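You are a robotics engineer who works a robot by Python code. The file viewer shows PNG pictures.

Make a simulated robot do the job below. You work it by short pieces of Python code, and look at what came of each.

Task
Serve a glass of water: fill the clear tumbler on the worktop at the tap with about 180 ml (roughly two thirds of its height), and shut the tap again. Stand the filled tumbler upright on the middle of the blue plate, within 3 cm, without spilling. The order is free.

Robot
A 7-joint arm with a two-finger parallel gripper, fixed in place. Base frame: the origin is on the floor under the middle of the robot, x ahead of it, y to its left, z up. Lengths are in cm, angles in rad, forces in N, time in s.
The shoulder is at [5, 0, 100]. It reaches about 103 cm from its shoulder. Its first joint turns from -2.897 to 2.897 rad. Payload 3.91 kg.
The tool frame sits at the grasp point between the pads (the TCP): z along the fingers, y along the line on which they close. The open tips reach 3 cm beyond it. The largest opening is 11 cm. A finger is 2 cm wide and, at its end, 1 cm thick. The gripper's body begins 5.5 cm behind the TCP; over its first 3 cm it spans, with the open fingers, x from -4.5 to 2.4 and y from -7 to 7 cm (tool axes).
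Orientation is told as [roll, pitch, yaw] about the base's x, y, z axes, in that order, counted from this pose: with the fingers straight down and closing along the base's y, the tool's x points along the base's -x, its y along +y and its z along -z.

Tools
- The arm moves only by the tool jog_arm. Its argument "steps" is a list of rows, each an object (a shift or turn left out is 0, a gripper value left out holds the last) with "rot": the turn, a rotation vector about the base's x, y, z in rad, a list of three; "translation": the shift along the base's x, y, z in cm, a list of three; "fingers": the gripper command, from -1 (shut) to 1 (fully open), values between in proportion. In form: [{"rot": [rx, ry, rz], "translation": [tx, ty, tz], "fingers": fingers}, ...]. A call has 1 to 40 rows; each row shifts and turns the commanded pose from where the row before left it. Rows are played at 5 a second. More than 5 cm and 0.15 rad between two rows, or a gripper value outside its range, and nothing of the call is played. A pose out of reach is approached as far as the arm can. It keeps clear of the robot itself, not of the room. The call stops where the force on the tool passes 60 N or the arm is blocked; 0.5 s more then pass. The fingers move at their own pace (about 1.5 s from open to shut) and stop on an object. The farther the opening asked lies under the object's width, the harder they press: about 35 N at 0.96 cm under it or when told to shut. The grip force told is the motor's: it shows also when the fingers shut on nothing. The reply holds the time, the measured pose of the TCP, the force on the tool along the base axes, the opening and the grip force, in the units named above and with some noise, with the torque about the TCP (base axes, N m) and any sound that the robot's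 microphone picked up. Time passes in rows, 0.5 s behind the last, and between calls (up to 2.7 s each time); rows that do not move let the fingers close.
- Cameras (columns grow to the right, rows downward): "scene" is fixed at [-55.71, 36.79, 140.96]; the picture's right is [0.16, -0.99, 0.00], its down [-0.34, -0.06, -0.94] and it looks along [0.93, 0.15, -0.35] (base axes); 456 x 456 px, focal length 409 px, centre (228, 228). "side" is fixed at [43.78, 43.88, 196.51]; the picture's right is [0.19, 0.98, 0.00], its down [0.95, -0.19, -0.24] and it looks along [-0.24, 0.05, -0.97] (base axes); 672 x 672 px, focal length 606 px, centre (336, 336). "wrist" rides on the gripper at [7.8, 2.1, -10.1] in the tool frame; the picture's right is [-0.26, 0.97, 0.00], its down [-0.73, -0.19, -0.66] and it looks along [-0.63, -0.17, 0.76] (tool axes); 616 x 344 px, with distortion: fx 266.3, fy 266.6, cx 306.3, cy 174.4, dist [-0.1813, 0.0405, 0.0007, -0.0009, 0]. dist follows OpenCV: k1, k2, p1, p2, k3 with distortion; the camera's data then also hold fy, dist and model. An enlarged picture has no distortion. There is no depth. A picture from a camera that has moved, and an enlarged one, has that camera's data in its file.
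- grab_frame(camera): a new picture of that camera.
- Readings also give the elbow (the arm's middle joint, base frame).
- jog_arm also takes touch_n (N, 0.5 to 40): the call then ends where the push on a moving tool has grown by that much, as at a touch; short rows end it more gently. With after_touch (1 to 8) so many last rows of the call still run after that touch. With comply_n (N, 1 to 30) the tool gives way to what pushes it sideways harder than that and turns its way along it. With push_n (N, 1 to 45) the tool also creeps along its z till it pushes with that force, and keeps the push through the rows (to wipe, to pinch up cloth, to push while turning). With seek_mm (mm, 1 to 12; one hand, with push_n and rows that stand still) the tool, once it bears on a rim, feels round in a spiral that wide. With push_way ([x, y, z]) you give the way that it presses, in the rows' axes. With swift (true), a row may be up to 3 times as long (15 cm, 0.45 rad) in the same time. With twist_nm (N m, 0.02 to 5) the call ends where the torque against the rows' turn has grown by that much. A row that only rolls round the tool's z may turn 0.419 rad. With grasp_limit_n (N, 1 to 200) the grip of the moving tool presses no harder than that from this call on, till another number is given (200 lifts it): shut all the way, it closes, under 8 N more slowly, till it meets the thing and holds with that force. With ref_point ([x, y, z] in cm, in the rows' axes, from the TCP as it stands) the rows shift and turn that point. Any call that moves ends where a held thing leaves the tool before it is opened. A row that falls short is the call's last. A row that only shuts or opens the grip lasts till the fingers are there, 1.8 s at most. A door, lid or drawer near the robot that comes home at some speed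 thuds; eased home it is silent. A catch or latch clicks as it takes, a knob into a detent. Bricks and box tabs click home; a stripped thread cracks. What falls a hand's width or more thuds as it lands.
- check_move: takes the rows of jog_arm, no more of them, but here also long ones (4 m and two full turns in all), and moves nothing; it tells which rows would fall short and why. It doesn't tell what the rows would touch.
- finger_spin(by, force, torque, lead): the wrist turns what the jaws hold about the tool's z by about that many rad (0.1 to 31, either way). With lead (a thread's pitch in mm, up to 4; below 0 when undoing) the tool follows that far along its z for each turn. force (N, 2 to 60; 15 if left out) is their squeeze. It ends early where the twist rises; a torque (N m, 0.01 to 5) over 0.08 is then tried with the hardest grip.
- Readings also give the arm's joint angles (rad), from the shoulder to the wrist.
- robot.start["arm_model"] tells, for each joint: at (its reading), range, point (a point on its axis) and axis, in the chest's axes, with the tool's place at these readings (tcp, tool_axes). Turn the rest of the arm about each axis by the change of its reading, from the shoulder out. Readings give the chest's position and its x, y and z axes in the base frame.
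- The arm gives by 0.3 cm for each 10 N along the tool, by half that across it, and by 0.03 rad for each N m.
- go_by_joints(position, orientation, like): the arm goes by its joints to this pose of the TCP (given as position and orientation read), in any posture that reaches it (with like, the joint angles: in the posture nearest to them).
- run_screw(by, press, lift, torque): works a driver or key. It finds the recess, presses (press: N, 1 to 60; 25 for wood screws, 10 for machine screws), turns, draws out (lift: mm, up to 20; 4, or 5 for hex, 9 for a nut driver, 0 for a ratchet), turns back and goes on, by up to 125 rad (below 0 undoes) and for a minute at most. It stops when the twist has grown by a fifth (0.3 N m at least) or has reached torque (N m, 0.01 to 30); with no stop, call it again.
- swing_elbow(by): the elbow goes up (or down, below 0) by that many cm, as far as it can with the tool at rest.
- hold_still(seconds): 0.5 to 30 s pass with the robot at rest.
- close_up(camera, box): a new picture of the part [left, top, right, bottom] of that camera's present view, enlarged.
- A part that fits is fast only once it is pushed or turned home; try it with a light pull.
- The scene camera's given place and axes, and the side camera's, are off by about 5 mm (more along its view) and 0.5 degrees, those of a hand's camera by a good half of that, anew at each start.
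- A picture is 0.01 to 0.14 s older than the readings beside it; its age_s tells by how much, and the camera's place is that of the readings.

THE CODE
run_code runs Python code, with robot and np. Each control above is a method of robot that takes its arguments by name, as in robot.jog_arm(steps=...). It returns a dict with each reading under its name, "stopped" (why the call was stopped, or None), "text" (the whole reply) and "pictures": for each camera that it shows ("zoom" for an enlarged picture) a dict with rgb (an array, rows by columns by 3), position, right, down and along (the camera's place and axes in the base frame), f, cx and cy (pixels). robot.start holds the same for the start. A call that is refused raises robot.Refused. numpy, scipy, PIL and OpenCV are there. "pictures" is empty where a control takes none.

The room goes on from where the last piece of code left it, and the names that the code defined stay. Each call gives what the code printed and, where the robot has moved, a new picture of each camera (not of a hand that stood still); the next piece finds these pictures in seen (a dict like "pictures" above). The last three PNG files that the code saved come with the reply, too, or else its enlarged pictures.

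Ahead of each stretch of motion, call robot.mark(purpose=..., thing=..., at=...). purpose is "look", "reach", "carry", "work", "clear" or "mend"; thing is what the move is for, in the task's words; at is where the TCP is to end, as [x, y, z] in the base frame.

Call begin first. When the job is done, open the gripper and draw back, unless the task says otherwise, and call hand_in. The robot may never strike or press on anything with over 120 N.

Request:
begin()

```text
The code runs in /workdir/runs/start0.
time: 0.0
position: [7.32, 46.05, 121.94]
orientation: [-0.001, 0.0, 0.0]
ft_force: [-0.4, 0.7, -0.7]
moment: [0.0, 0.01, -0.03]
grip_width: 11.02
finger_force: 0.0
joint angles: [-1.491, 0.049, 0.03, 1.604, -0.002, 1.489, 1.52]
elbow: [5.46, 5.51, 141.74]
chest position: [-0.05, 0.04, 100.09]
chest axes: [[1.0, 0.0002, 0.0], [-0.0002, 1.0, -0.0001], [0.0, 0.0001, 1.0]]
at 0 s; pictures: scene, wrist, side
```

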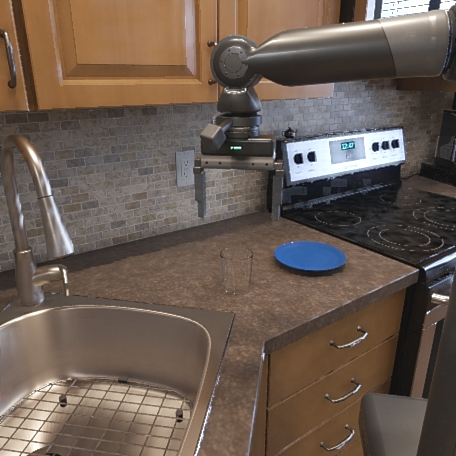

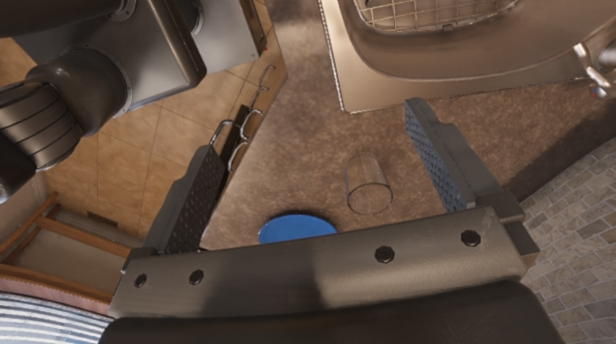

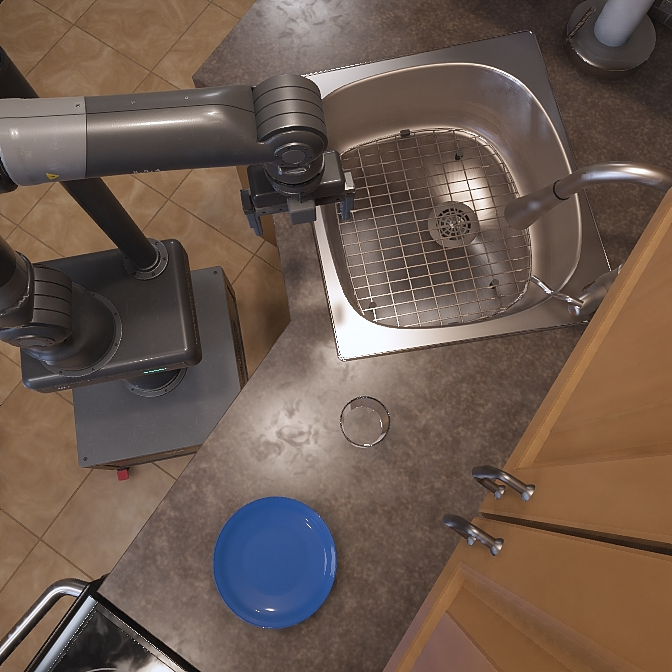

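```python
print(robot.start.keys())
for k,v in robot.start.items():
    if k!='pictures': print(k, v)
for c,p in robot.start['pictures'].items():
    print(c,{k:v for k,v in p.items() if k!='rgb'})
a=robot.close_up(camera='scene',box=[0,120,200,320])
b=robot.close_up(camera='side',box=[480,140,672,332])
c=robot.close_up(camera='wrist',box=[460,0,616,156])
```

```text
dict_keys(['stopped', 'text', 'time', 'position', 'orientation', 'ft_force', 'moment', 'grip_width', 'finger_force', 'joint angles', 'elbow', 'chest position', 'chest axes', 'pictures', 'arm_model'])
stopped None
text time: 0.0
position: [7.32, 46.05, 121.94]
orientation: [-0.001, 0.0, 0.0]
ft_force: [-0.4, 0.7, -0.7]
moment: [0.0, 0.01, -0.03]
grip_width: 11.02
finger_force: 0.0
joint angles: [-1.491, 0.049, 0.03, 1.604, -0.002, 1.489, 1.52]
elbow: [5.46, 5.51, 141.74]
chest position: [-0.05, 0.04, 100.09]
chest axes: [[1.0, 0.0002, 0.0], [-0.0002, 1.0, -0.0001], [0.0, 0.0001, 1.0]]
time 0.0
position [7.32, 46.05, 121.94]
orientation [-0.001, 0.0, 0.0]
ft_force [-0.4, 0.7, -0.7]
moment [0.0, 0.01, -0.03]
grip_width 11.02
finger_force 0.0
joint angles [-1.491, 0.049, 0.03, 1.604, -0.002, 1.489, 1.52]
elbow [5.46, 5.51, 141.74]
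chest position [-0.05, 0.04, 100.09]
chest axes [[1.0, 0.0002, 0.0], [-0.0002, 1.0, -0.0001], [0.0, 0.0001, 1.0]]
arm_model {'at': [-1.49016, 0.04817, 0.03019, 1.60466, -0.0014, 1.48859, 1.52053], 'range': [[-2.86234, 2.86234], [-1.46608, 2.05949], [-2.56563, 2.56563], [0.03491, 2.56563], [-2.86234, 2.86234], [-2.00713, 2.00713], [-3.00197, 3.00197]], 'point': [[5.0, -0.01, -17.98], [5.0, -0.01, 0.02], [5.05, 0.6, 12.61], [5.36, 5.96, 41.78], [6.02, 19.02, 44.68], [7.39, 46.1, 42.45], [7.38, 46.1, 35.45]], 'axis': [[0.0, 0.0001, -1.0], [-0.9968, 0.0805, 0.0], [0.0039, 0.048, 0.9988], [-0.9987, 0.0504, 0.0014], [0.0501, 0.9954, -0.082], [-0.9987, 0.0503, 0.0001], [-0.0001, 0.0001, -1.0]], 'slides': [False, False, False, False, False, False, False], 'tcp': [7.38, 46.1, 21.95], 'tool_axes': [[-1.0, 0.0, 0.0001], [0.0, 1.0, 0.0001], [-0.0001, 0.0001, -1.0]]}
scene {'position': array([-55.71,  36.79, 140.96]), 'right': array([ 0.1618, -0.9868,  0.    ]), 'down': array([-0.3424, -0.0561, -0.9379]), 'along': array([ 0.9255,  0.1517, -0.3469]), 'f': 409.4, 'cx': 228.0, 'cy': 228.0, 'age_s': 0.083}
wrist {'position': array([ -0.39,  48.26, 131.97]), 'right': array([ 0.2575,  0.9663, -0.0017]), 'down': array([ 0.7311, -0.1936,  0.6542]), 'along': array([ 0.6319, -0.1697, -0.7563]), 'f': 266.3, 'cx': 306.3, 'cy': 174.4, 'fy': 266.6, 'dist': array([-0.1813,  0.0405,  0.0007, -0.0009,  0.    ]), 'model': 'radial', 'age_s': 0.023}
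side {'position': array([ 43.78,  43.88, 196.51]), 'right': array([0.193 , 0.9812, 0.    ]), 'down': array([ 0.9516, -0.1872, -0.2439]), 'along': array([-0.2393,  0.0471, -0.9698]), 'f': 606.0, 'cx': 336.0, 'cy': 336.0, 'age_s': 0.083}
at 0 s; pictures: 002_zoom.png, 003_zoom.png, 004_zoom.png
```

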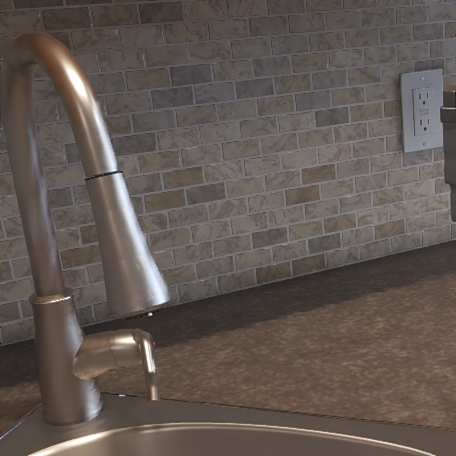

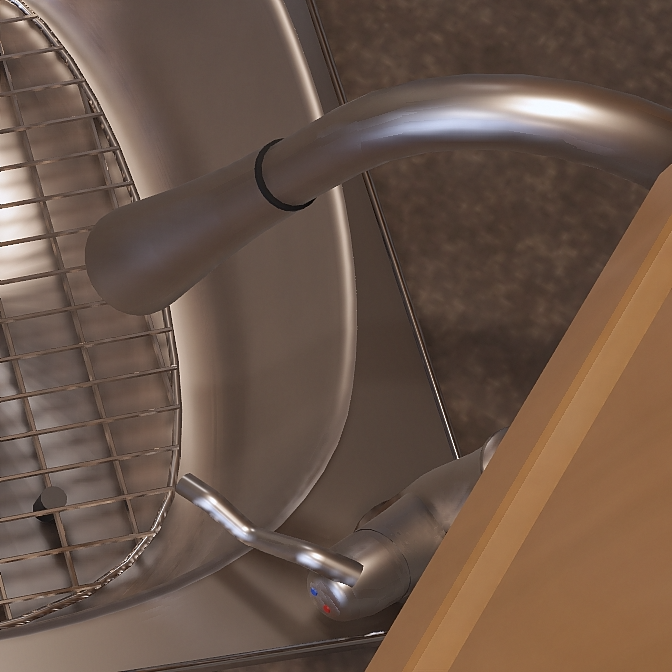

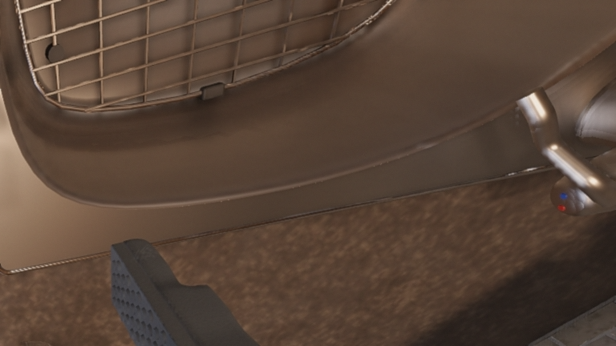

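```python
from PIL import Image
import cv2
Z={}
def zoom(name,cam,box):
    r=robot.close_up(camera=cam,box=box); p=r['pictures']['zoom']; Z[name]=p
    return p
def ray(p,u,v):
    if 'dist' in p and p.get('dist') is not None:
        K=np.array([[p['f'],0,p['cx']],[0,p.get('fy',p['f']),p['cy']],[0,0,1]])
        x,y=cv2.undistortPointsIter(np.array([[[u,v]]],float),K,np.array(p['dist'],float),None,None,(3,100,1e-9))[0,0]
    else:
        x=(u-p['cx'])/p['f']; y=(v-p['cy'])/p.get('fy',p['f'])
    d=x*np.array(p['right'])+y*np.array(p['down'])+np.array(p['along'])
    return np.array(p['position'],float), d/np.linalg.norm(d)
def tri(*rs):
    A=np.zeros((3,3));b=np.zeros(3)
    for o,d in rs:
        M=np.eye(3)-np.outer(d,d);A+=M;b+=M@o
    x=np.linalg.solve(A,b)
    return x,[round(float(np.linalg.norm(np.cross(x-o,d))),2) for o,d in rs]
def onz(r,z):
    o,d=r; return o+d*(z-o[2])/d[2]
def proj(p,X):
    X=np.atleast_2d(X)-p['position']
    x=X@p['right']/(X@p['along']);y=X@p['down']/(X@p['along'])
    if p.get('dist') is not None:
        k1,k2,p1,p2,k3=p['dist'];r2=x*x+y*y;s=1+k1*r2+k2*r2*r2+k3*r2**3
        x,y=x*s+2*p1*x*y+p2*(r2+2*x*x),y*s+p1*(r2+2*y*y)+2*p2*x*y
    return np.stack([p['f']*x+p['cx'],p.get('fy',p['f'])*y+p['cy']],1)
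np.set_printoptions(precision=2,suppress=True)
for n,r in (('s_tap',a),('d_tap',b),('w_tap',c)):
    Z[n]=r['pictures']['zoom']; print({k:v for k,v in Z[n].items() if k!='rgb'})
zoom('s_lev','scene',[5,235,85,315])
zoom('d_lev','side',[520,230,632,342])
zoom('w_lev','wrist',[540,35,616,105])
print({k:v for k,v in Z['w_lev'].items() if k!='rgb'})
```

```text
{'position': array([-55.71,  36.79, 140.96]), 'right': array([ 0.16, -0.99,  0.  ]), 'down': array([-0.34, -0.06, -0.94]), 'along': array([ 0.93,  0.15, -0.35]), 'f': 933.5, 'cx': 519.8, 'cy': 246.2, 'age_s': 0.083}
{'position': array([ 43.78,  43.88, 196.51]), 'right': array([0.19, 0.98, 0.  ]), 'down': array([ 0.95, -0.19, -0.24]), 'along': array([-0.24,  0.05, -0.97]), 'f': 2121.2, 'cx': -504.0, 'cy': 686.0, 'age_s': 0.083}
{'position': array([ -0.39,  48.26, 131.97]), 'right': array([ 0.26,  0.97, -0.  ]), 'down': array([ 0.73, -0.19,  0.65]), 'along': array([ 0.63, -0.17, -0.76]), 'f': 465.0, 'cx': -67.9, 'cy': 381.0, 'age_s': 0.023}
{'position': array([ -0.39,  48.26, 131.97]), 'right': array([ 0.26,  0.97, -0.  ]), 'down': array([ 0.73, -0.19,  0.65]), 'along': array([ 0.63, -0.17, -0.76]), 'f': 994.3, 'cx': -846.2, 'cy': 656.0, 'age_s': 0.023}
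at 0 s; pictures: 005_zoom.png, 006_zoom.png, 007_zoom.png
```

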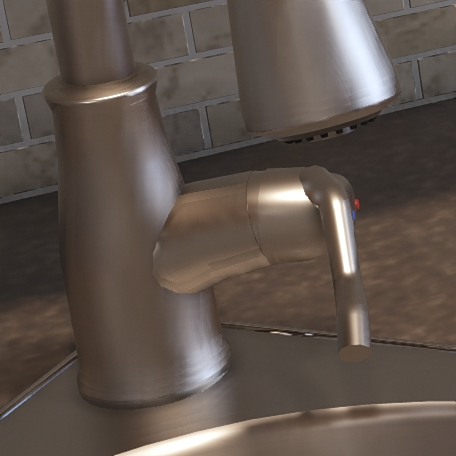

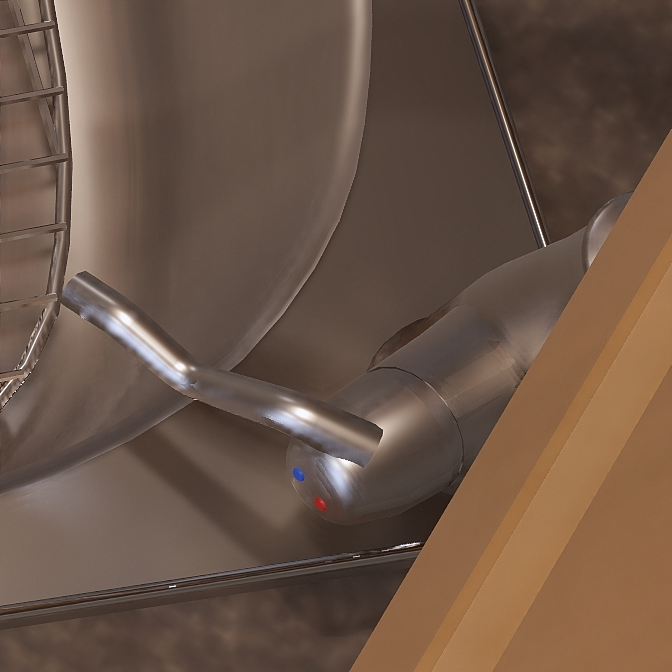

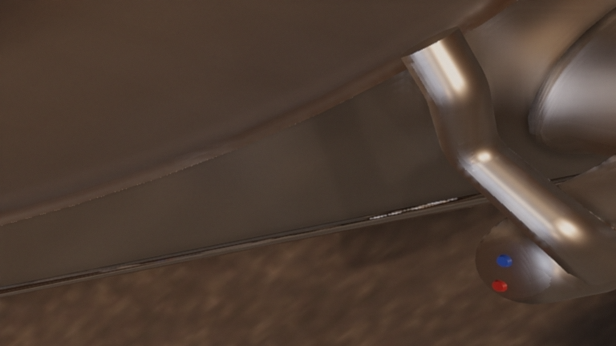

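```python
def T(**kw):
    return tri(*[ray(Z[k],*v) for k,v in kw.items()])
for k,n in (('S','scene'),('D','side'),('W','wrist')): Z[k]=robot.start['pictures'][n]
print('red',T(s_lev=(357,204),d_lev=(320,504),w_lev=(500,286)))
print('blue',T(s_lev=(354,214),d_lev=(298,474),w_lev=(504,261)))
print('tip',T(s_lev=(354,352),d_lev=(72,288),w_lev=(430,42)))
print('bend',T(s_lev=(346,275),d_lev=(192,378),w_lev=(478,158)))
print('root',T(s_lev=(315,180),d_lev=(370,445)))
print('ring',T(s_tap=(104,174),d_tap=(287,174)))
print('spout',T(s_tap=(141,308),d_tap=(138,260)))
print('sink corner',T(S=(235,313),D=(341,360),W=(343,112)))
zoom('s_gl','scene',[200,230,276,306])
zoom('d_gl','side',[310,365,422,477])
zoom('w_gl','wrist',[310,140,430,225])
```

```text
red (array([23.49, 88.37, 98.43]), [0.52, 0.22, 0.38])
blue (array([22.53, 87.98, 98.46]), [0.54, 0.24, 0.38])
tip (array([15.37, 84.13, 96.49]), [0.48, 0.17, 0.4])
bend (array([19.  , 86.29, 97.64]), [0.41, 0.16, 0.33])
root (array([22.63, 89.38, 99.85]), [0.41, 0.41])
ring (array([ 10.71,  81.97, 120.34]), [0.22, 0.22])
spout (array([  8.85,  79.51, 109.55]), [0.41, 0.41])
sink corner (array([22.13, 48.6 , 91.39]), [0.67, 0.45, 0.5])
at 0 s; pictures: 008_zoom.png, 009_zoom.png, 010_zoom.png
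```

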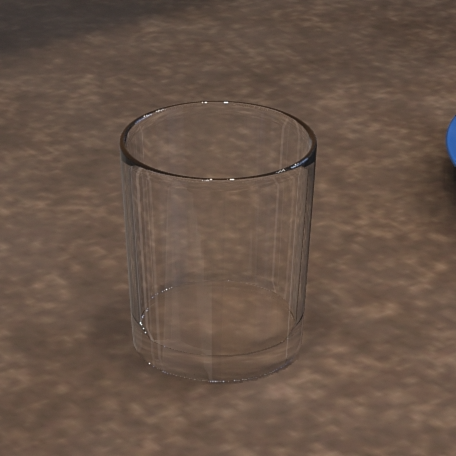

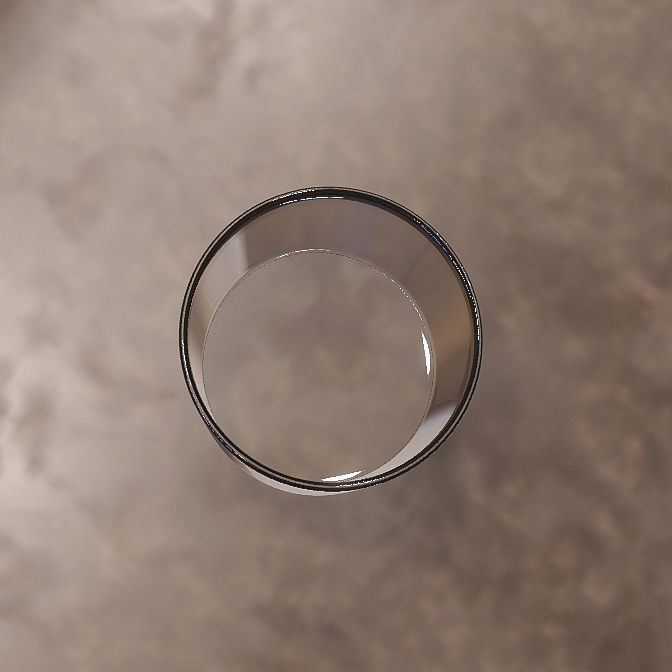

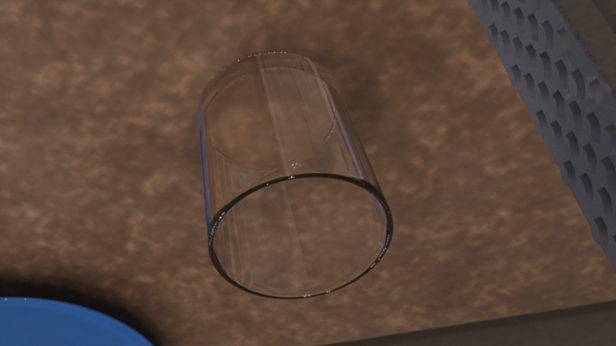

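```python
print('rim',T(s_gl=(218.5,140),d_gl=(330.5,338),w_gl=(300,236)))
print('inner bottom',T(s_gl=(218,319),d_gl=(317,366)))
zoom('s_gr','scene',[180,110,300,230])
zoom('d_gr','side',[230,130,370,270])
zoom('d_sink','side',[320,90,570,340])
```

```text
rim (array([ 34.55,  50.11, 100.44]), [0.62, 0.26, 0.42])
inner bottom (array([34.59, 49.92, 92.55]), [0.44, 0.44])
at 0 s; pictures: 011_zoom.png, 012_zoom.png, 013_zoom.png
```

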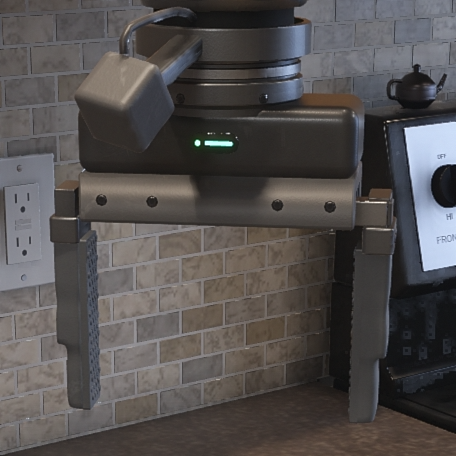

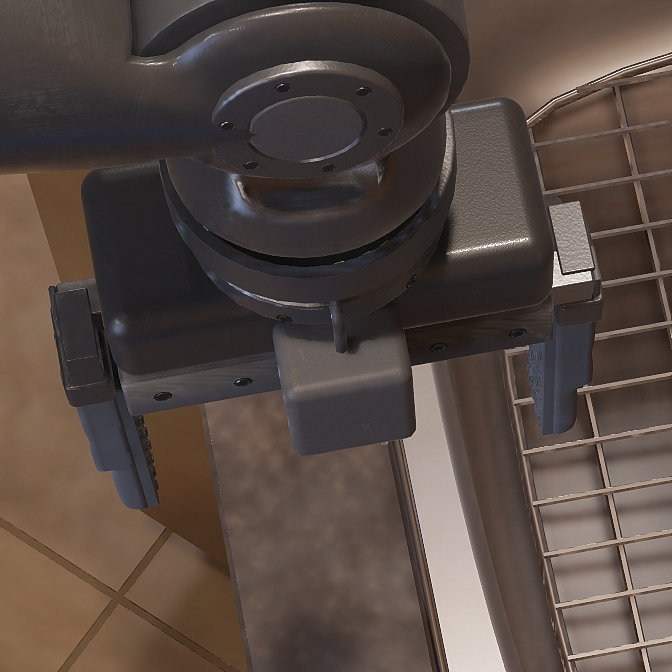

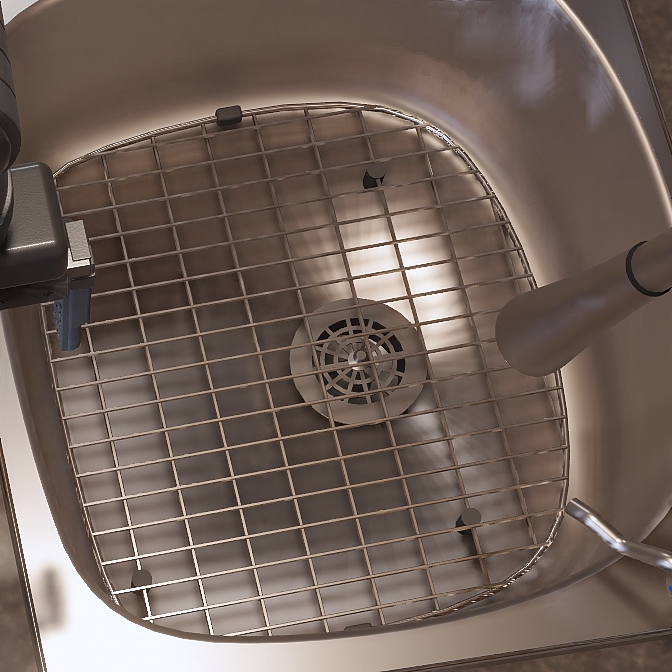

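```python
zoom('s_pl','scene',[265,215,355,305])
zoom('d_pl','side',[200,487,350,637])
zoom('s_sink','scene',[0,250,206,456])
P0=np.array([7.38,46.1,121.95])
for k in ('s_gr','d_gr','W'):
    print(k,proj(Z[k],np.array([P0+[dx,dy,-3] for dy in(-5.5,5.5) for dx in(-1,0,1)])))
```

```text
s_gr [[331.33 428.73]
 [333.04 421.01]
 [334.7  413.49]
 [ 76.86 414.96]
 [ 81.98 407.61]
 [ 86.96 400.46]]
d_gr [[147.43 432.75]
 [153.1  464.21]
 [158.8  495.84]
 [521.07 365.29]
 [527.77 396.36]
 [534.5  427.61]]
W [[211.5  139.33]
 [218.9  152.4 ]
 [225.9  164.63]
 [400.29  94.97]
 [401.32 111.29]
 [402.15 126.46]]
at 0 s; pictures: 014_zoom.png, 015_zoom.png, 016_zoom.png
```

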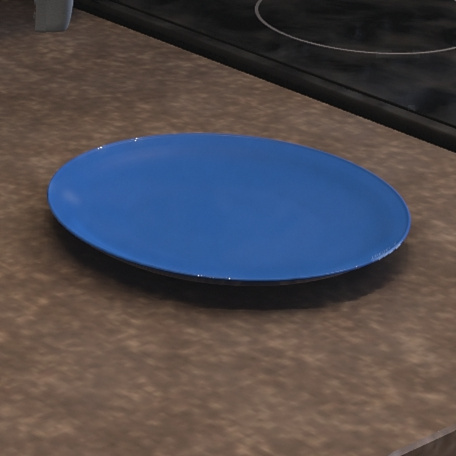

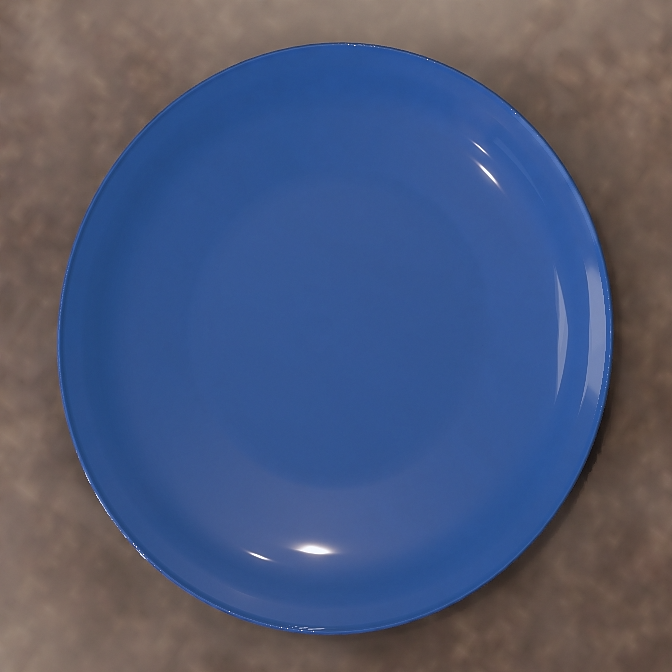

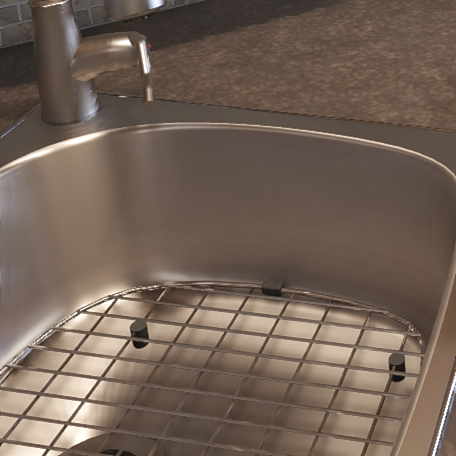

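```python
zoom('s_co','scene',[205,290,285,370])
zoom('d_co','side',[265,280,377,392])
zoom('w_co','wrist',[260,55,390,128])
```

```text
at 0 s; pictures: 017_zoom.png, 018_zoom.png, 019_zoom.png
```

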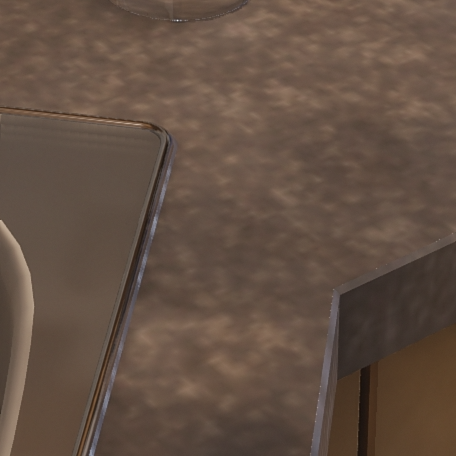

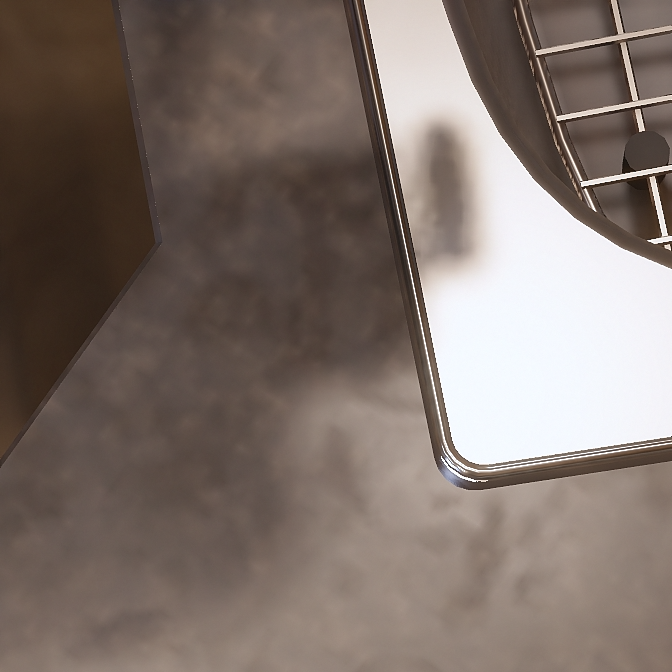

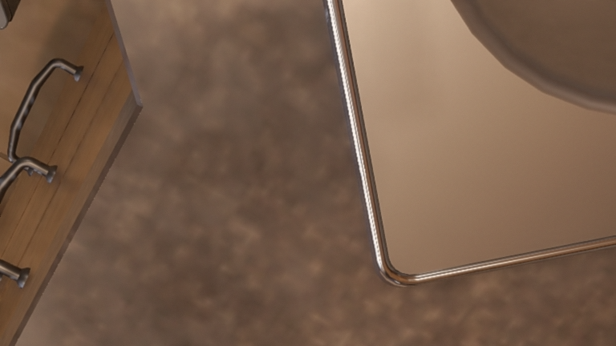

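```python
from scipy.spatial.transform import Rotation as Ro
from scipy.optimize import least_squares
obs={
'cc':dict(s_co=(334,290),d_co=(161,242),w_co=(143,106)),
'sc':dict(s_co=(157,131),d_co=(461,456),w_co=(396,270)),
'red':dict(s_lev=(357,204),d_lev=(320,504),w_lev=(500,286)),
'blue':dict(s_lev=(352,214),d_lev=(298,474),w_lev=(504,261)),
'tip':dict(s_lev=(354,352),d_lev=(72,286),w_lev=(430,42)),
'rim':dict(s_gl=(218.5,139),d_gl=(330.5,338),w_gl=(300,239)),
'f1':dict(s_sink=(139,325),d_sink=(470,517)),
'f2':dict(s_sink=(398,358),d_sink=(141,579)),
'bump':dict(s_sink=(273,285),w_tap=(212,91)),
'ring':dict(s_tap=(104,174),d_tap=(287,174)),
'plate':dict(s_pl=(229,200),d_pl=(335,331)),
}
known=[('s_gr',(219.5,415),P0+[-1,0,-3]),('d_gr',(350,468.5),P0+[1,0,-3]),('W',(308,121),P0+[-1,0,-3])]
# use mean of two finger projections for known
def cam_of(k): return k[0].lower()
def corr(p,c):
    q=dict(p);R=Ro.from_rotvec(c[3:]).as_matrix()
    q['position']=np.array(p['position'])+c[:3]
    for n in('right','down','along'): q[n]=R@np.array(p[n])
    return q
names=list(obs)
X0=np.array([T(**obs[n])[0] for n in names])
def res(x):
    C={'s':x[0:6],'d':x[6:12],'w':x[12:18]};X=x[18:].reshape(-1,3);r=[]
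    for n,Xi in zip(names,X):
        for k,uv in obs[n].items():
            o,d=ray(corr(Z[k],C[cam_of(k)]),*uv); r+=list(np.cross(Xi-o,d)/(0.06 if n not in('plate','bump','ring') else 0.15))
    for k,uv,dx in (('s_gr',(219.5,415),-1),('d_gr',(350,468.5),1),('W',(307,122.5),-1)):
        p=corr(Z[k],C[cam_of(k)]);pp=proj(p,np.array([P0+[dx,-5.5,-3],P0+[dx,5.5,-3]])).mean(0)
        r+=list((pp-uv)/2.5)
    for c,s in (('s',1),('d',1),('w',.55)):
        r+=list(C[c][:3]/(0.45*s))+list(C[c][3:]/(0.007*s))
    r.append((X[1,2]-X[0,2]-0.3)/0.15)
    return np.array(r)
sol=least_squares(res,np.r_[np.zeros(18),X0.ravel()])
print(sol.cost)
CC={'s':sol.x[0:6],'d':sol.x[6:12],'w':sol.x[12:18]}
for c in CC: print(c,CC[c][:3],np.degrees(CC[c][3:]))
for n,X in zip(names,sol.x[18:].reshape(-1,3)): print(n,X)
def ZC(k): return corr(Z[k],CC[cam_of(k)])
def TC(**kw): return tri(*[ray(ZC(k),*v) for k,v in kw.items()])
print('bend',TC(s_lev=(346,275),d_lev=(192,380),w_lev=(478,158)))
print('root',TC(s_lev=(315,180),d_lev=(370,445)))
print('seam centre',TC(s_lev=(268,217),d_lev=(412,430)))
print('spout',TC(s_tap=(141,308),d_tap=(138,260)))
print('inner bottom',TC(s_gl=(218,317),d_gl=(317,366)))
print('tap collar',TC(s_lev=(100,85),d_lev=(640,250)))
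```

```text
4.822071691742572
s [-0.03  0.28  0.03] [0.37 0.36 0.16]
d [ 0.06 -0.11  0.05] [ 0.02  0.18 -0.06]
w [-0.12 -0.   -0.21] [-0.16 -0.09  0.06]
cc [13.05 41.7  91.1 ]
sc [21.37 49.26 91.54]
red [23.26 88.75 98.09]
blue [22.29 88.39 98.12]
tip [15.08 84.47 96.21]
rim [ 34.33  50.33 100.23]
f1 [ 8.44 85.09 74.86]
f2 [ 8.4  58.54 74.83]
bump [15.63 74.02 75.13]
ring [ 10.32  82.29 120.2 ]
plate [52.72 31.9  92.91]
bend (array([18.78, 86.67, 97.29]), [0.1, 0.07, 0.03])
root (array([22.23, 89.84, 99.61]), [0.09, 0.09])
seam centre (array([21.69, 91.87, 98.06]), [0.1, 0.1])
spout (array([  8.43,  79.86, 109.41]), [0.15, 0.15])
inner bottom (array([34.24, 50.33, 92.17]), [0.0, 0.0])
tap collar (array([ 19.41,  96.34, 104.56]), [0.06, 0.06])
at 0 s; pictures: none, as the robot has not moved
```

```python
def circ(c,r,n=(0,0,1),N=72):
    n=np.array(n,float);n/=np.linalg.norm(n);a=np.cross(n,[1,0,0.01]);a/=np.linalg.norm(a);b=np.cross(n,a)
    t=np.linspace(0,2*np.pi,N)[:,None];return np.array(c)+r*(np.cos(t)*a+np.sin(t)*b)
def over(p,curves,col=(0,255,0)):
    im=np.ascontiguousarray(p['rgb']).copy()
    for cu in curves:
        for q in proj(p,cu):
            if np.all(np.abs(q)<5000): cv2.circle(im,(int(round(q[0])),int(round(q[1]))),1,col,-1)
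    return im
def side_by(ims,fn):
    h=max(i.shape[0] for i in ims)
    Image.fromarray(np.hstack([np.pad(i,((0,h-i.shape[0]),(0,0),(0,0))) for i in ims]).astype(np.uint8)).save(fn)
G=np.array([34.3,50.33])
cs=[circ([*G,100.2],3.95,N=36),circ([*G,92.15],3.3,N=36),circ([*G,91.1],3.55,N=36)]
side_by([over(ZC(k),cs) for k in('s_gl','d_gl','w_gl')],'o1.png')
cs=[circ([52.72,31.9,92.9],10.0,N=48)]
side_by([over(ZC(k),cs) for k in('s_pl','d_pl')],'o2.png')
for uv in((0,272),(100,249),(200,225),(265,210)): print('wall',onz(ray(ZC('S'),*uv),91.1))
print('handles',TC(S=(211,44),D=(497,546)),TC(S=(211,82),D=(471,540)))
for z in (135,137,139):
  print(z,[onz(ray(ZC('S'),*uv),z) for uv in((0,111),(217,101))],[onz(ray(ZC('D'),*uv),z) for uv in((384,671),(671,188))])
for uv in((534,31),(300,76),(341,360),(590,322),(580,220),(560,290),(480,321),(400,327),(345,300)): print('sink',onz(ray(ZC('D'),*uv),91.5))
```

```text
wall [ 32.64 115.04  91.1 ]
wall [51.43 95.11 91.1 ]
wall [76.72 69.58 91.1 ]
wall [97.05 48.23 91.1 ]
handles (array([ 49.96,  56.94, 147.44]), [1.84, 1.84]) (array([ 50.11,  56.95, 138.87]), [2.05, 2.05])
135 [array([ 13.93,  91.  , 135.  ]), array([ 44.87,  56.56, 135.  ])] [array([ 60.47,  44.96, 135.  ]), array([ 18.98,  86.85, 135.  ])]
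137 [array([ -9.34,  72.99, 137.  ]), array([ 11.27,  50.05, 137.  ])] [array([ 59.93,  44.92, 137.  ]), array([ 19.78,  85.45, 137.  ])]
139 [array([-32.61,  54.98, 139.  ]), array([-22.33,  43.54, 139.  ])] [array([ 59.39,  44.89, 139.  ]), array([ 20.59,  84.05, 139.  ])]
sink [-37.89 101.34  91.5 ]
sink [-36.7   52.31  91.5 ]
sink [22.05 48.96 91.5 ]
sink [23.9  94.28 91.5 ]
sink [ 4.4  98.33 91.5 ]
sink [17.02 90.71 91.5 ]
sink [19.88 74.92 91.5 ]
sink [18.17 60.54 91.5 ]
sink [11.27 51.86 91.5 ]
at 0 s; pictures: o1.png, o2.png
```

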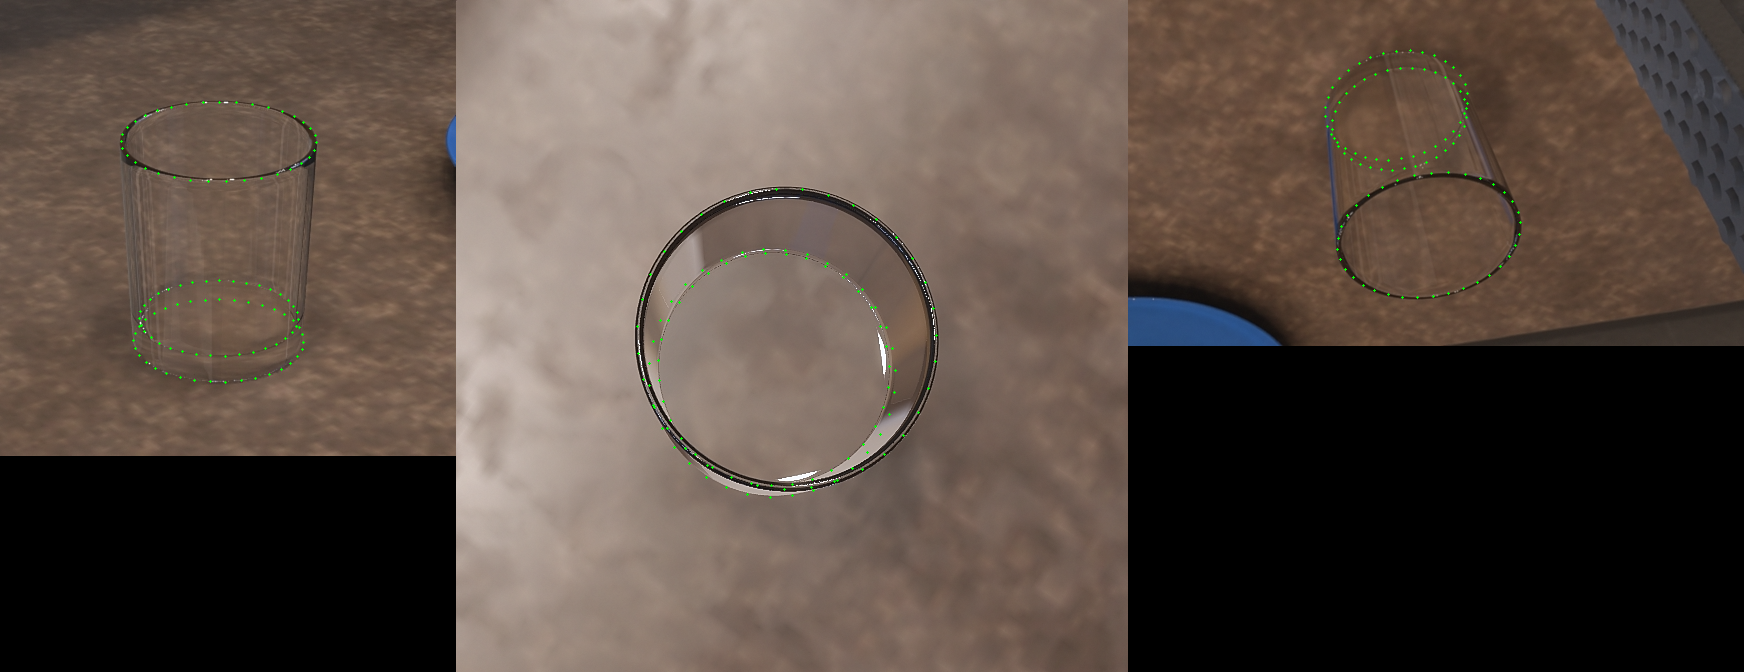

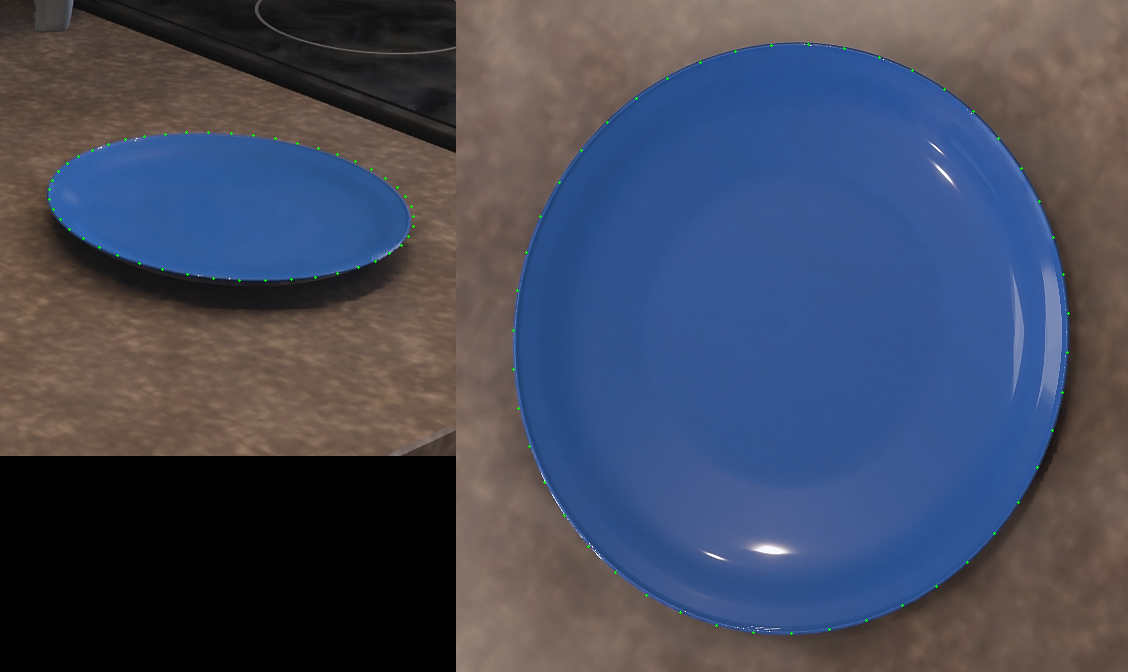

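```python
from scipy.spatial.transform import Slerp
R0=np.diag([-1.,1,-1])
def unit(v): v=np.array(v,float);return v/np.linalg.norm(v)
def Rof(r): return Ro.from_euler('xyz',r['orientation']).as_matrix()@R0
def zdir(az,tilt): az,tilt=np.radians([az,tilt]);return np.array([np.cos(az)*np.cos(tilt),np.sin(az)*np.cos(tilt),-np.sin(tilt)])
def frame(z,xh):
    z=unit(z);x=unit(np.array(xh)-z*(np.array(xh)@z));return np.stack([x,np.cross(z,x),z],1)
def bez(P,t):
    P=[np.array(p,float)[None]*np.ones((len(t),1)) for p in P]
    while len(P)>1: P=[a*(1-t[:,None])+b*t[:,None] for a,b in zip(P[:-1],P[1:])]
    return P[0]
def path(ctrl,Ra,Rb,n,r0=0.,r1=1.):
    tt=np.linspace(0,1,400);B=bez(ctrl,tt);s=np.r_[0,np.cumsum(np.linalg.norm(np.diff(B,axis=0),axis=1))];s/=s[-1]
    u=np.linspace(0,1,n+1);e=0.5-0.5*np.cos(np.pi*u)
    Ps=np.stack([np.interp(e,s,B[:,i]) for i in range(3)],1)
    w=np.clip((u-r0)/(r1-r0),0,1);w=0.5-0.5*np.cos(np.pi*w)
    Rs=Slerp([0,1],Ro.from_matrix([Ra,Rb]))(w).as_matrix()
    return Ps,Rs
def rows(Ps,Rs,f=None):
    out=[]
    for i in range(1,len(Ps)):
        d={'translation':[float(v) for v in Ps[i]-Ps[i-1]],'rot':[float(v) for v in Ro.from_matrix(Rs[i]@Rs[i-1].T).as_rotvec()]}
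        if f is not None: d['fingers']=float(f if np.isscalar(f) else f[i-1])
        out.append(d)
    return out
def mx(rw): return max(np.linalg.norm(r['translation']) for r in rw),max(np.linalg.norm(r['rot']) for r in rw)
def fcmd(w): return w/11*2-1
def box(lo,hi,st=0.7):
    g=np.meshgrid(*[np.linspace(a,b,max(2,int((b-a)/st)+1)) for a,b in zip(lo,hi)]);return np.stack([x.ravel() for x in g],1)
def handpts(w):
    return {'fing':np.vstack([box([-1,w/2,-5.5],[1,w/2+1.5,3]),box([-1,-w/2-1.5,-5.5],[1,-w/2,3])]),
     'body':box([-2.6,-7,-12],[2.6,7,-5.5]),'box':box([-7,-2,-13],[-2,2,-7]),'cam':box([5.5,-0.4,-14],[11,4.8,-8.7]),'wrist':box([-4.5,-4.5,-25],[4.5,4.5,-12],1.2)}
TIP=np.array([15.08,84.47,96.21]);BEND=np.array([18.78,86.67,97.29]);HUB=np.array([22.4,89.7,98.1]);HA=unit([0.35,-0.94,0])
SP=np.array([8.43,79.86,109.41]);RING=np.array([10.32,82.29,120.2])
caps={'spout':(SP+[0,0,1],RING,2.7),'neck':(RING,np.array([12,85,130.]),1.5),'tapbody':(np.array([19.4,96.3,91.]),np.array([19.4,96.3,125.]),3),'hub':(HUB,np.array([19.6,96.4,98]),2),'glass':(np.array([*G,91.]),np.array([*G,99.]),4.2)}
def segd(X,a,b):
    t=np.clip((X-a)@(b-a)/((b-a)@(b-a)),0,1);return np.linalg.norm(X-a-t[:,None]*(b-a),axis=1)
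def clear(Ps,Rs,w,skip=()):
    H=handpts(w);o={}
    for i,(P,R) in enumerate(zip(Ps,Rs)):
        for hn,h in H.items():
            X=h@R.T+P
            for n,(a,b,r) in caps.items():
                if n in skip: continue
                d=segd(X,a,b).min()-r
                if n not in o or d<o[n][0]: o[n]=(round(float(d),1),hn,i)
            d=X[:,2].min()-91.5
            if 'top' not in o or d<o['top'][0]: o['top']=(round(float(d),1),hn,i)
    return o
U=unit(BEND-TIP);LG=(TIP+BEND)/2
for az,tl in((120,45),(130,45),(125,40),(135,45)):
    RL=frame(zdir(az,tl),-U);PL=LG-1.8*RL[:,2];pre=PL-6*RL[:,2]
    Ps,Rs=path([P0,P0+[9,6,-2],pre-12*RL[:,2],pre],R0,RL,18,0,0.9)
    rw=rows(Ps,Rs,fcmd(4))
    print(az,tl,PL,mx(rw),clear(Ps,Rs,4),'\n   ',clear([PL],[RL],4))
    print(robot.check_move(steps=rw+[{'translation':list(PL-pre)}])['text'])
for z in (127.5,129,131,133,135): print(z,onz(ray(ZC('d_gr'),358,447),z)-P0,onz(ray(ZC('d_gr'),352,390),z)-P0)
```

```text
120 45 [17.57 84.47 98.02] (np.float64(3.819557082915713), np.float64(0.10085460142650944)) {'spout': (4.8, 'body', 18), 'neck': (9.4, 'body', 14), 'tapbody': (8.4, 'fing', 18), 'hub': (5.6, 'fing', 18), 'glass': (15.1, 'body', 11), 'top': (6.1, 'fing', 18)} 
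    {'spout': (3.4, 'cam', 0), 'neck': (9.8, 'body', 0), 'tapbody': (5.5, 'fing', 0), 'hub': (4.2, 'fing', 0), 'glass': (16.9, 'wrist', 0), 'top': (1.8, 'fing', 0)}
every row is in reach
130 45 [17.75 84.59 98.02] (np.float64(3.911126158475937), np.float64(0.10429954558925715)) {'spout': (6.1, 'body', 18), 'neck': (10.1, 'body', 15), 'tapbody': (8.0, 'fing', 18), 'hub': (5.1, 'fing', 18), 'glass': (15.1, 'body', 11), 'top': (6.1, 'fing', 18)} 
    {'spout': (3.8, 'cam', 0), 'neck': (10.3, 'body', 0), 'tapbody': (5.7, 'fing', 0), 'hub': (4.1, 'fing', 0), 'glass': (17.1, 'wrist', 0), 'top': (1.9, 'fing', 0)}
every row is in reach
125 40 [17.72 84.44 97.91] (np.float64(3.865678118497418), np.float64(0.10980007546481135)) {'spout': (6.3, 'body', 18), 'neck': (11.1, 'body', 15), 'tapbody': (8.6, 'fing', 18), 'hub': (5.5, 'fing', 18), 'glass': (13.2, 'body', 13), 'top': (5.6, 'fing', 18)} 
    {'spout': (4.7, 'cam', 0), 'neck': (11.2, 'body', 0), 'tapbody': (5.7, 'fing', 0), 'hub': (4.2, 'fing', 0), 'glass': (14.6, 'wrist', 0), 'top': (1.7, 'fing', 0)}
every row is in reach
135 45 [17.83 84.67 98.02] (np.float64(3.9598596089257074), np.float64(0.10600606168182071)) {'spout': (6.8, 'body', 18), 'neck': (10.4, 'body', 14), 'tapbody': (7.7, 'fing', 18), 'hub': (4.8, 'fing', 18), 'glass': (15.2, 'body', 11), 'top': (6.2, 'fing', 18)} 
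    {'spout': (4.0, 'cam', 0), 'neck': (10.6, 'body', 0), 'tapbody': (5.7, 'fing', 0), 'hub': (4.0, 'fing', 0), 'glass': (17.6, 'wrist', 0), 'top': (1.9, 'fing', 0)}
every row is in reach
127.5 [4.34 0.06 5.55] [2.74 0.2  5.55]
129 [5.04 0.01 7.05] [3.47 0.14 7.05]
131 [ 5.97 -0.06  9.05] [4.45 0.07 9.05]
133 [ 6.9  -0.13 11.05] [ 5.42 -0.   11.05]
135 [ 7.83 -0.2  13.05] [ 6.4  -0.08 13.05]
at 0 s; pictures: scene, wrist, side
```

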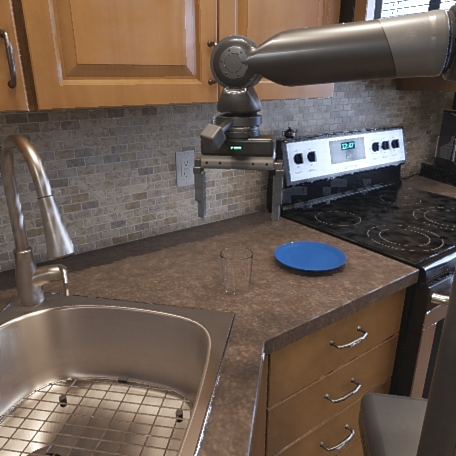

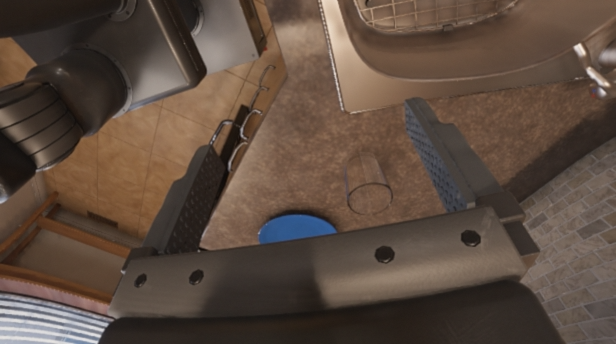

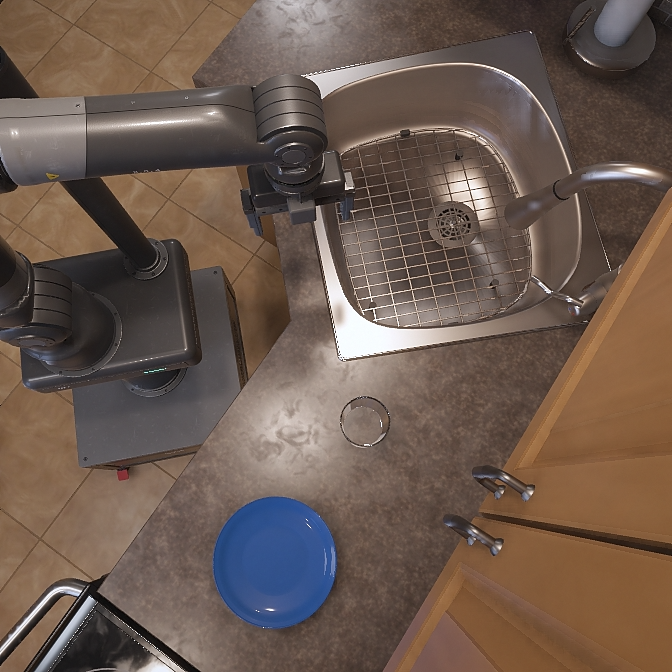

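```python
RL=frame(zdir(128,43),-U);PL=LG-1.8*RL[:,2];pre=PL-6*RL[:,2]
Ps,Rs=path([P0,P0+[9,6,-2],pre-12*RL[:,2],pre],R0,RL,18,0,0.9)
robot.mark(purpose='reach',thing='tap lever',at=[float(v) for v in PL])
r=robot.jog_arm(steps=rows(Ps,Rs,fcmd(4)));print(r['text']);print(pre,Ro.from_matrix(Rof(r)@RL.T).as_rotvec()*1000)
CP,CR=pre.copy(),RL.copy()
Z['W1']=r['pictures']['wrist'] if 'wrist' in r['pictures'] else robot.grab_frame(camera='wrist')['pictures']['wrist']
print(proj(Z['W1'],np.array([TIP,BEND,HUB])))
zoom('w_l1','wrist',[200,110,440,290])
zoom('s_l1','scene',[0,150,180,330])
```

```text
time: 4.1
position: [20.44, 81.09, 102.11]
orientation: [0.819, -0.075, 0.727]
ft_force: [0.3, -0.1, 0.5]
moment: [0.0, 0.0, 0.04]
grip_width: 4.07
finger_force: 0.0
joint angles: [-1.114, 0.864, 0.237, 1.033, 0.653, 0.88, 0.138]
elbow: [19.23, 31.35, 124.44]
joints allow a turn about the tool's z of: [2.967, -3.84]
chest position: [-0.05, 0.04, 100.09]
chest axes: [[1.0, 0.0002, 0.0], [-0.0002, 1.0, -0.0001], [0.0, 0.0001, 1.0]]
[ 20.44  81.07 102.07] [ 3.19 -1.95 -2.91]
[[299.38  63.93]
 [314.65 123.82]
 [330.91 173.71]]
at 4 s; pictures: scene, wrist, side, 027_zoom.png, 028_zoom.png
```

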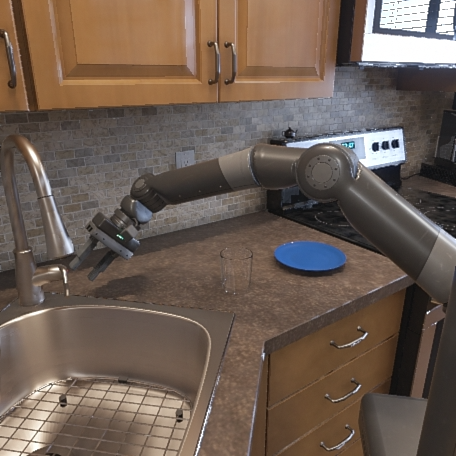

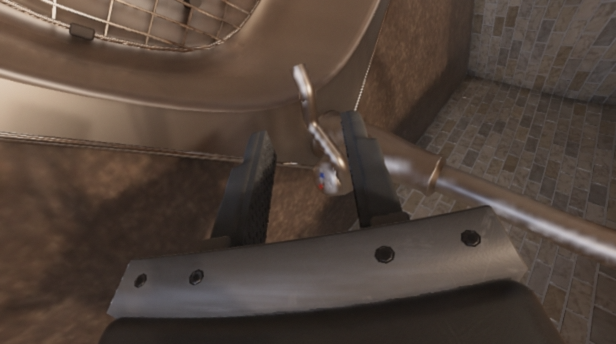

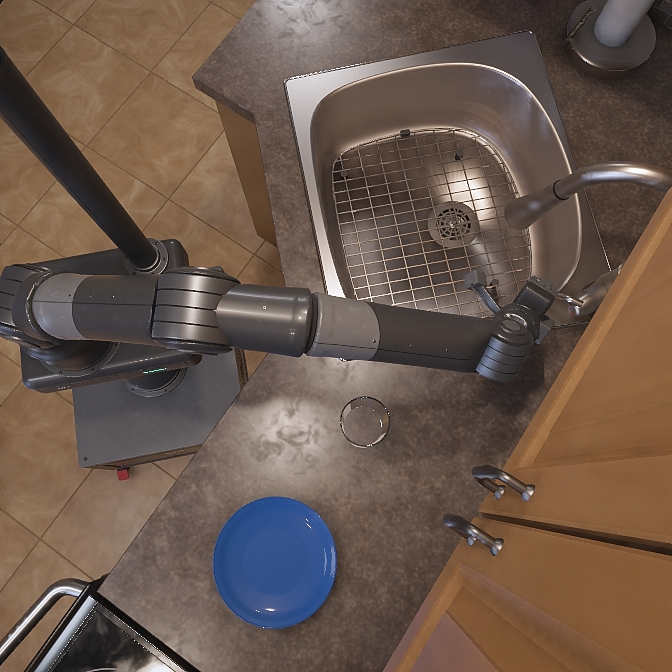

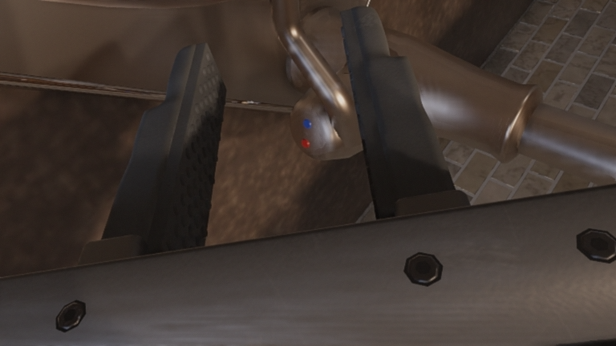

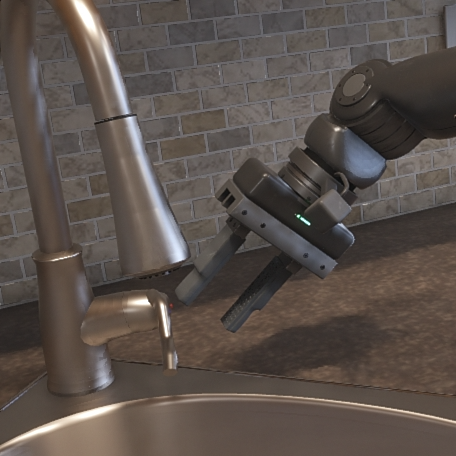

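```python
# wrist correction in the tool frame
cw_t=np.r_[R0.T@CC['w'][:3],R0.T@CC['w'][3:]]
def WC(p,R): return corr(p,np.r_[R@cw_t[:3],R@cw_t[3:]])
p=zoom('w_l2','wrist',[230,50,400,200])
d=zoom('d_l2','side',[440,240,600,400])
side_by([over(WC(p,CR),[np.array([TIP,BEND,LG,[23.26,88.75,98.09],[22.29,88.39,98.12]])]),d['rgb']],'o1.png')
```

```text
at 4 s; pictures: o1.png
```

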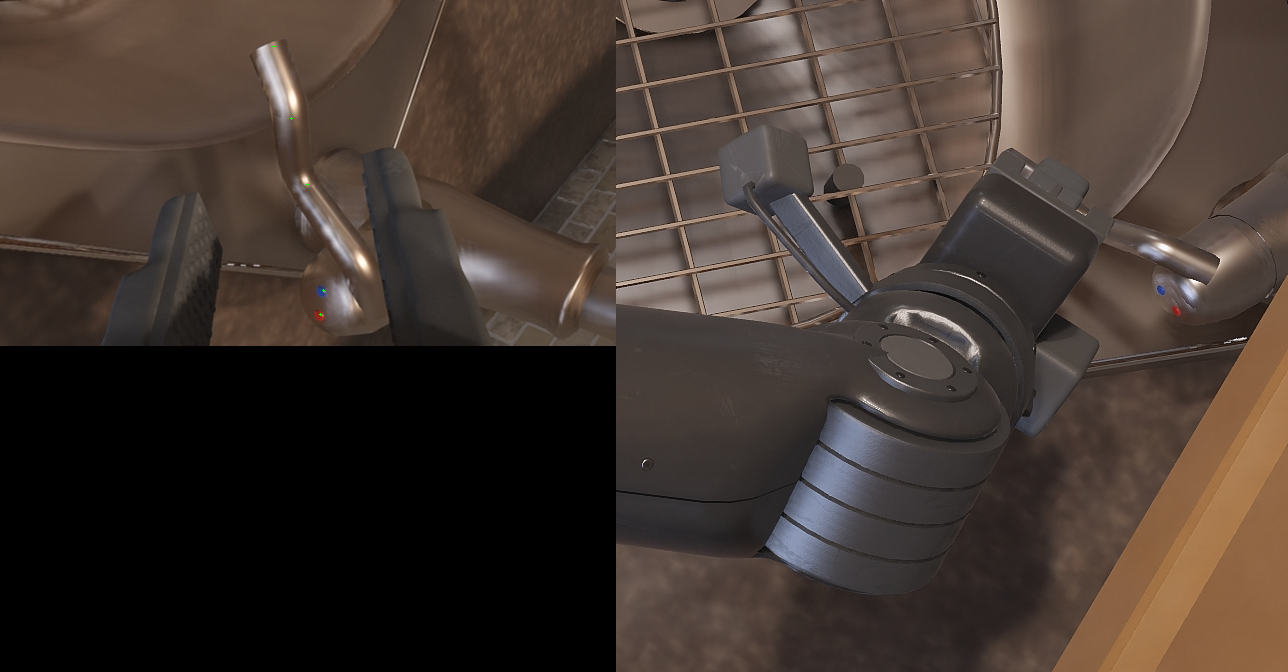

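```python
def brief(r):
    print('t',r['time'],'P',r['position'],'ori',r['orientation'],'F',r['ft_force'],'M',r['moment'],'w',r['grip_width'],'gf',r['finger_force'],'stop',r['stopped'])
    for l in r['text'].split('\n'):
        if not l.startswith(('time','position','orientation','ft_force:','moment:','grip_width','finger_force','chest','joints allow')): print('   ',l)
Ps,Rs=path([CP,PL],CR,RL,6)
rw=rows(Ps,Rs,[fcmd(4)]*4+[fcmd(2.5)]*2)+[{'fingers':-1},{},{},{}]
r=robot.jog_arm(steps=rw,grasp_limit_n=12);brief(r);CP=PL.copy()
p=zoom('w_l3','wrist',[220,50,420,230]);s=zoom('s_l3','scene',[5,215,125,335])
```

```text
t 7.8 P [17.75, 84.59, 98.08] ori [0.819, -0.068, 0.723] F [-0.4, 3.1, 0.4] M [0.01, 0.11, -0.12] w 1.31 gf 9.8 stop None
    mean force: [-0.24, 2.73, 1.09]
    joint angles: [-1.178, 0.972, 0.229, 0.925, 0.635, 0.85, 0.178]
    elbow: [18.32, 34.41, 120.61]
at 8 s; pictures: scene, wrist, side, 033_zoom.png, 034_zoom.png
```

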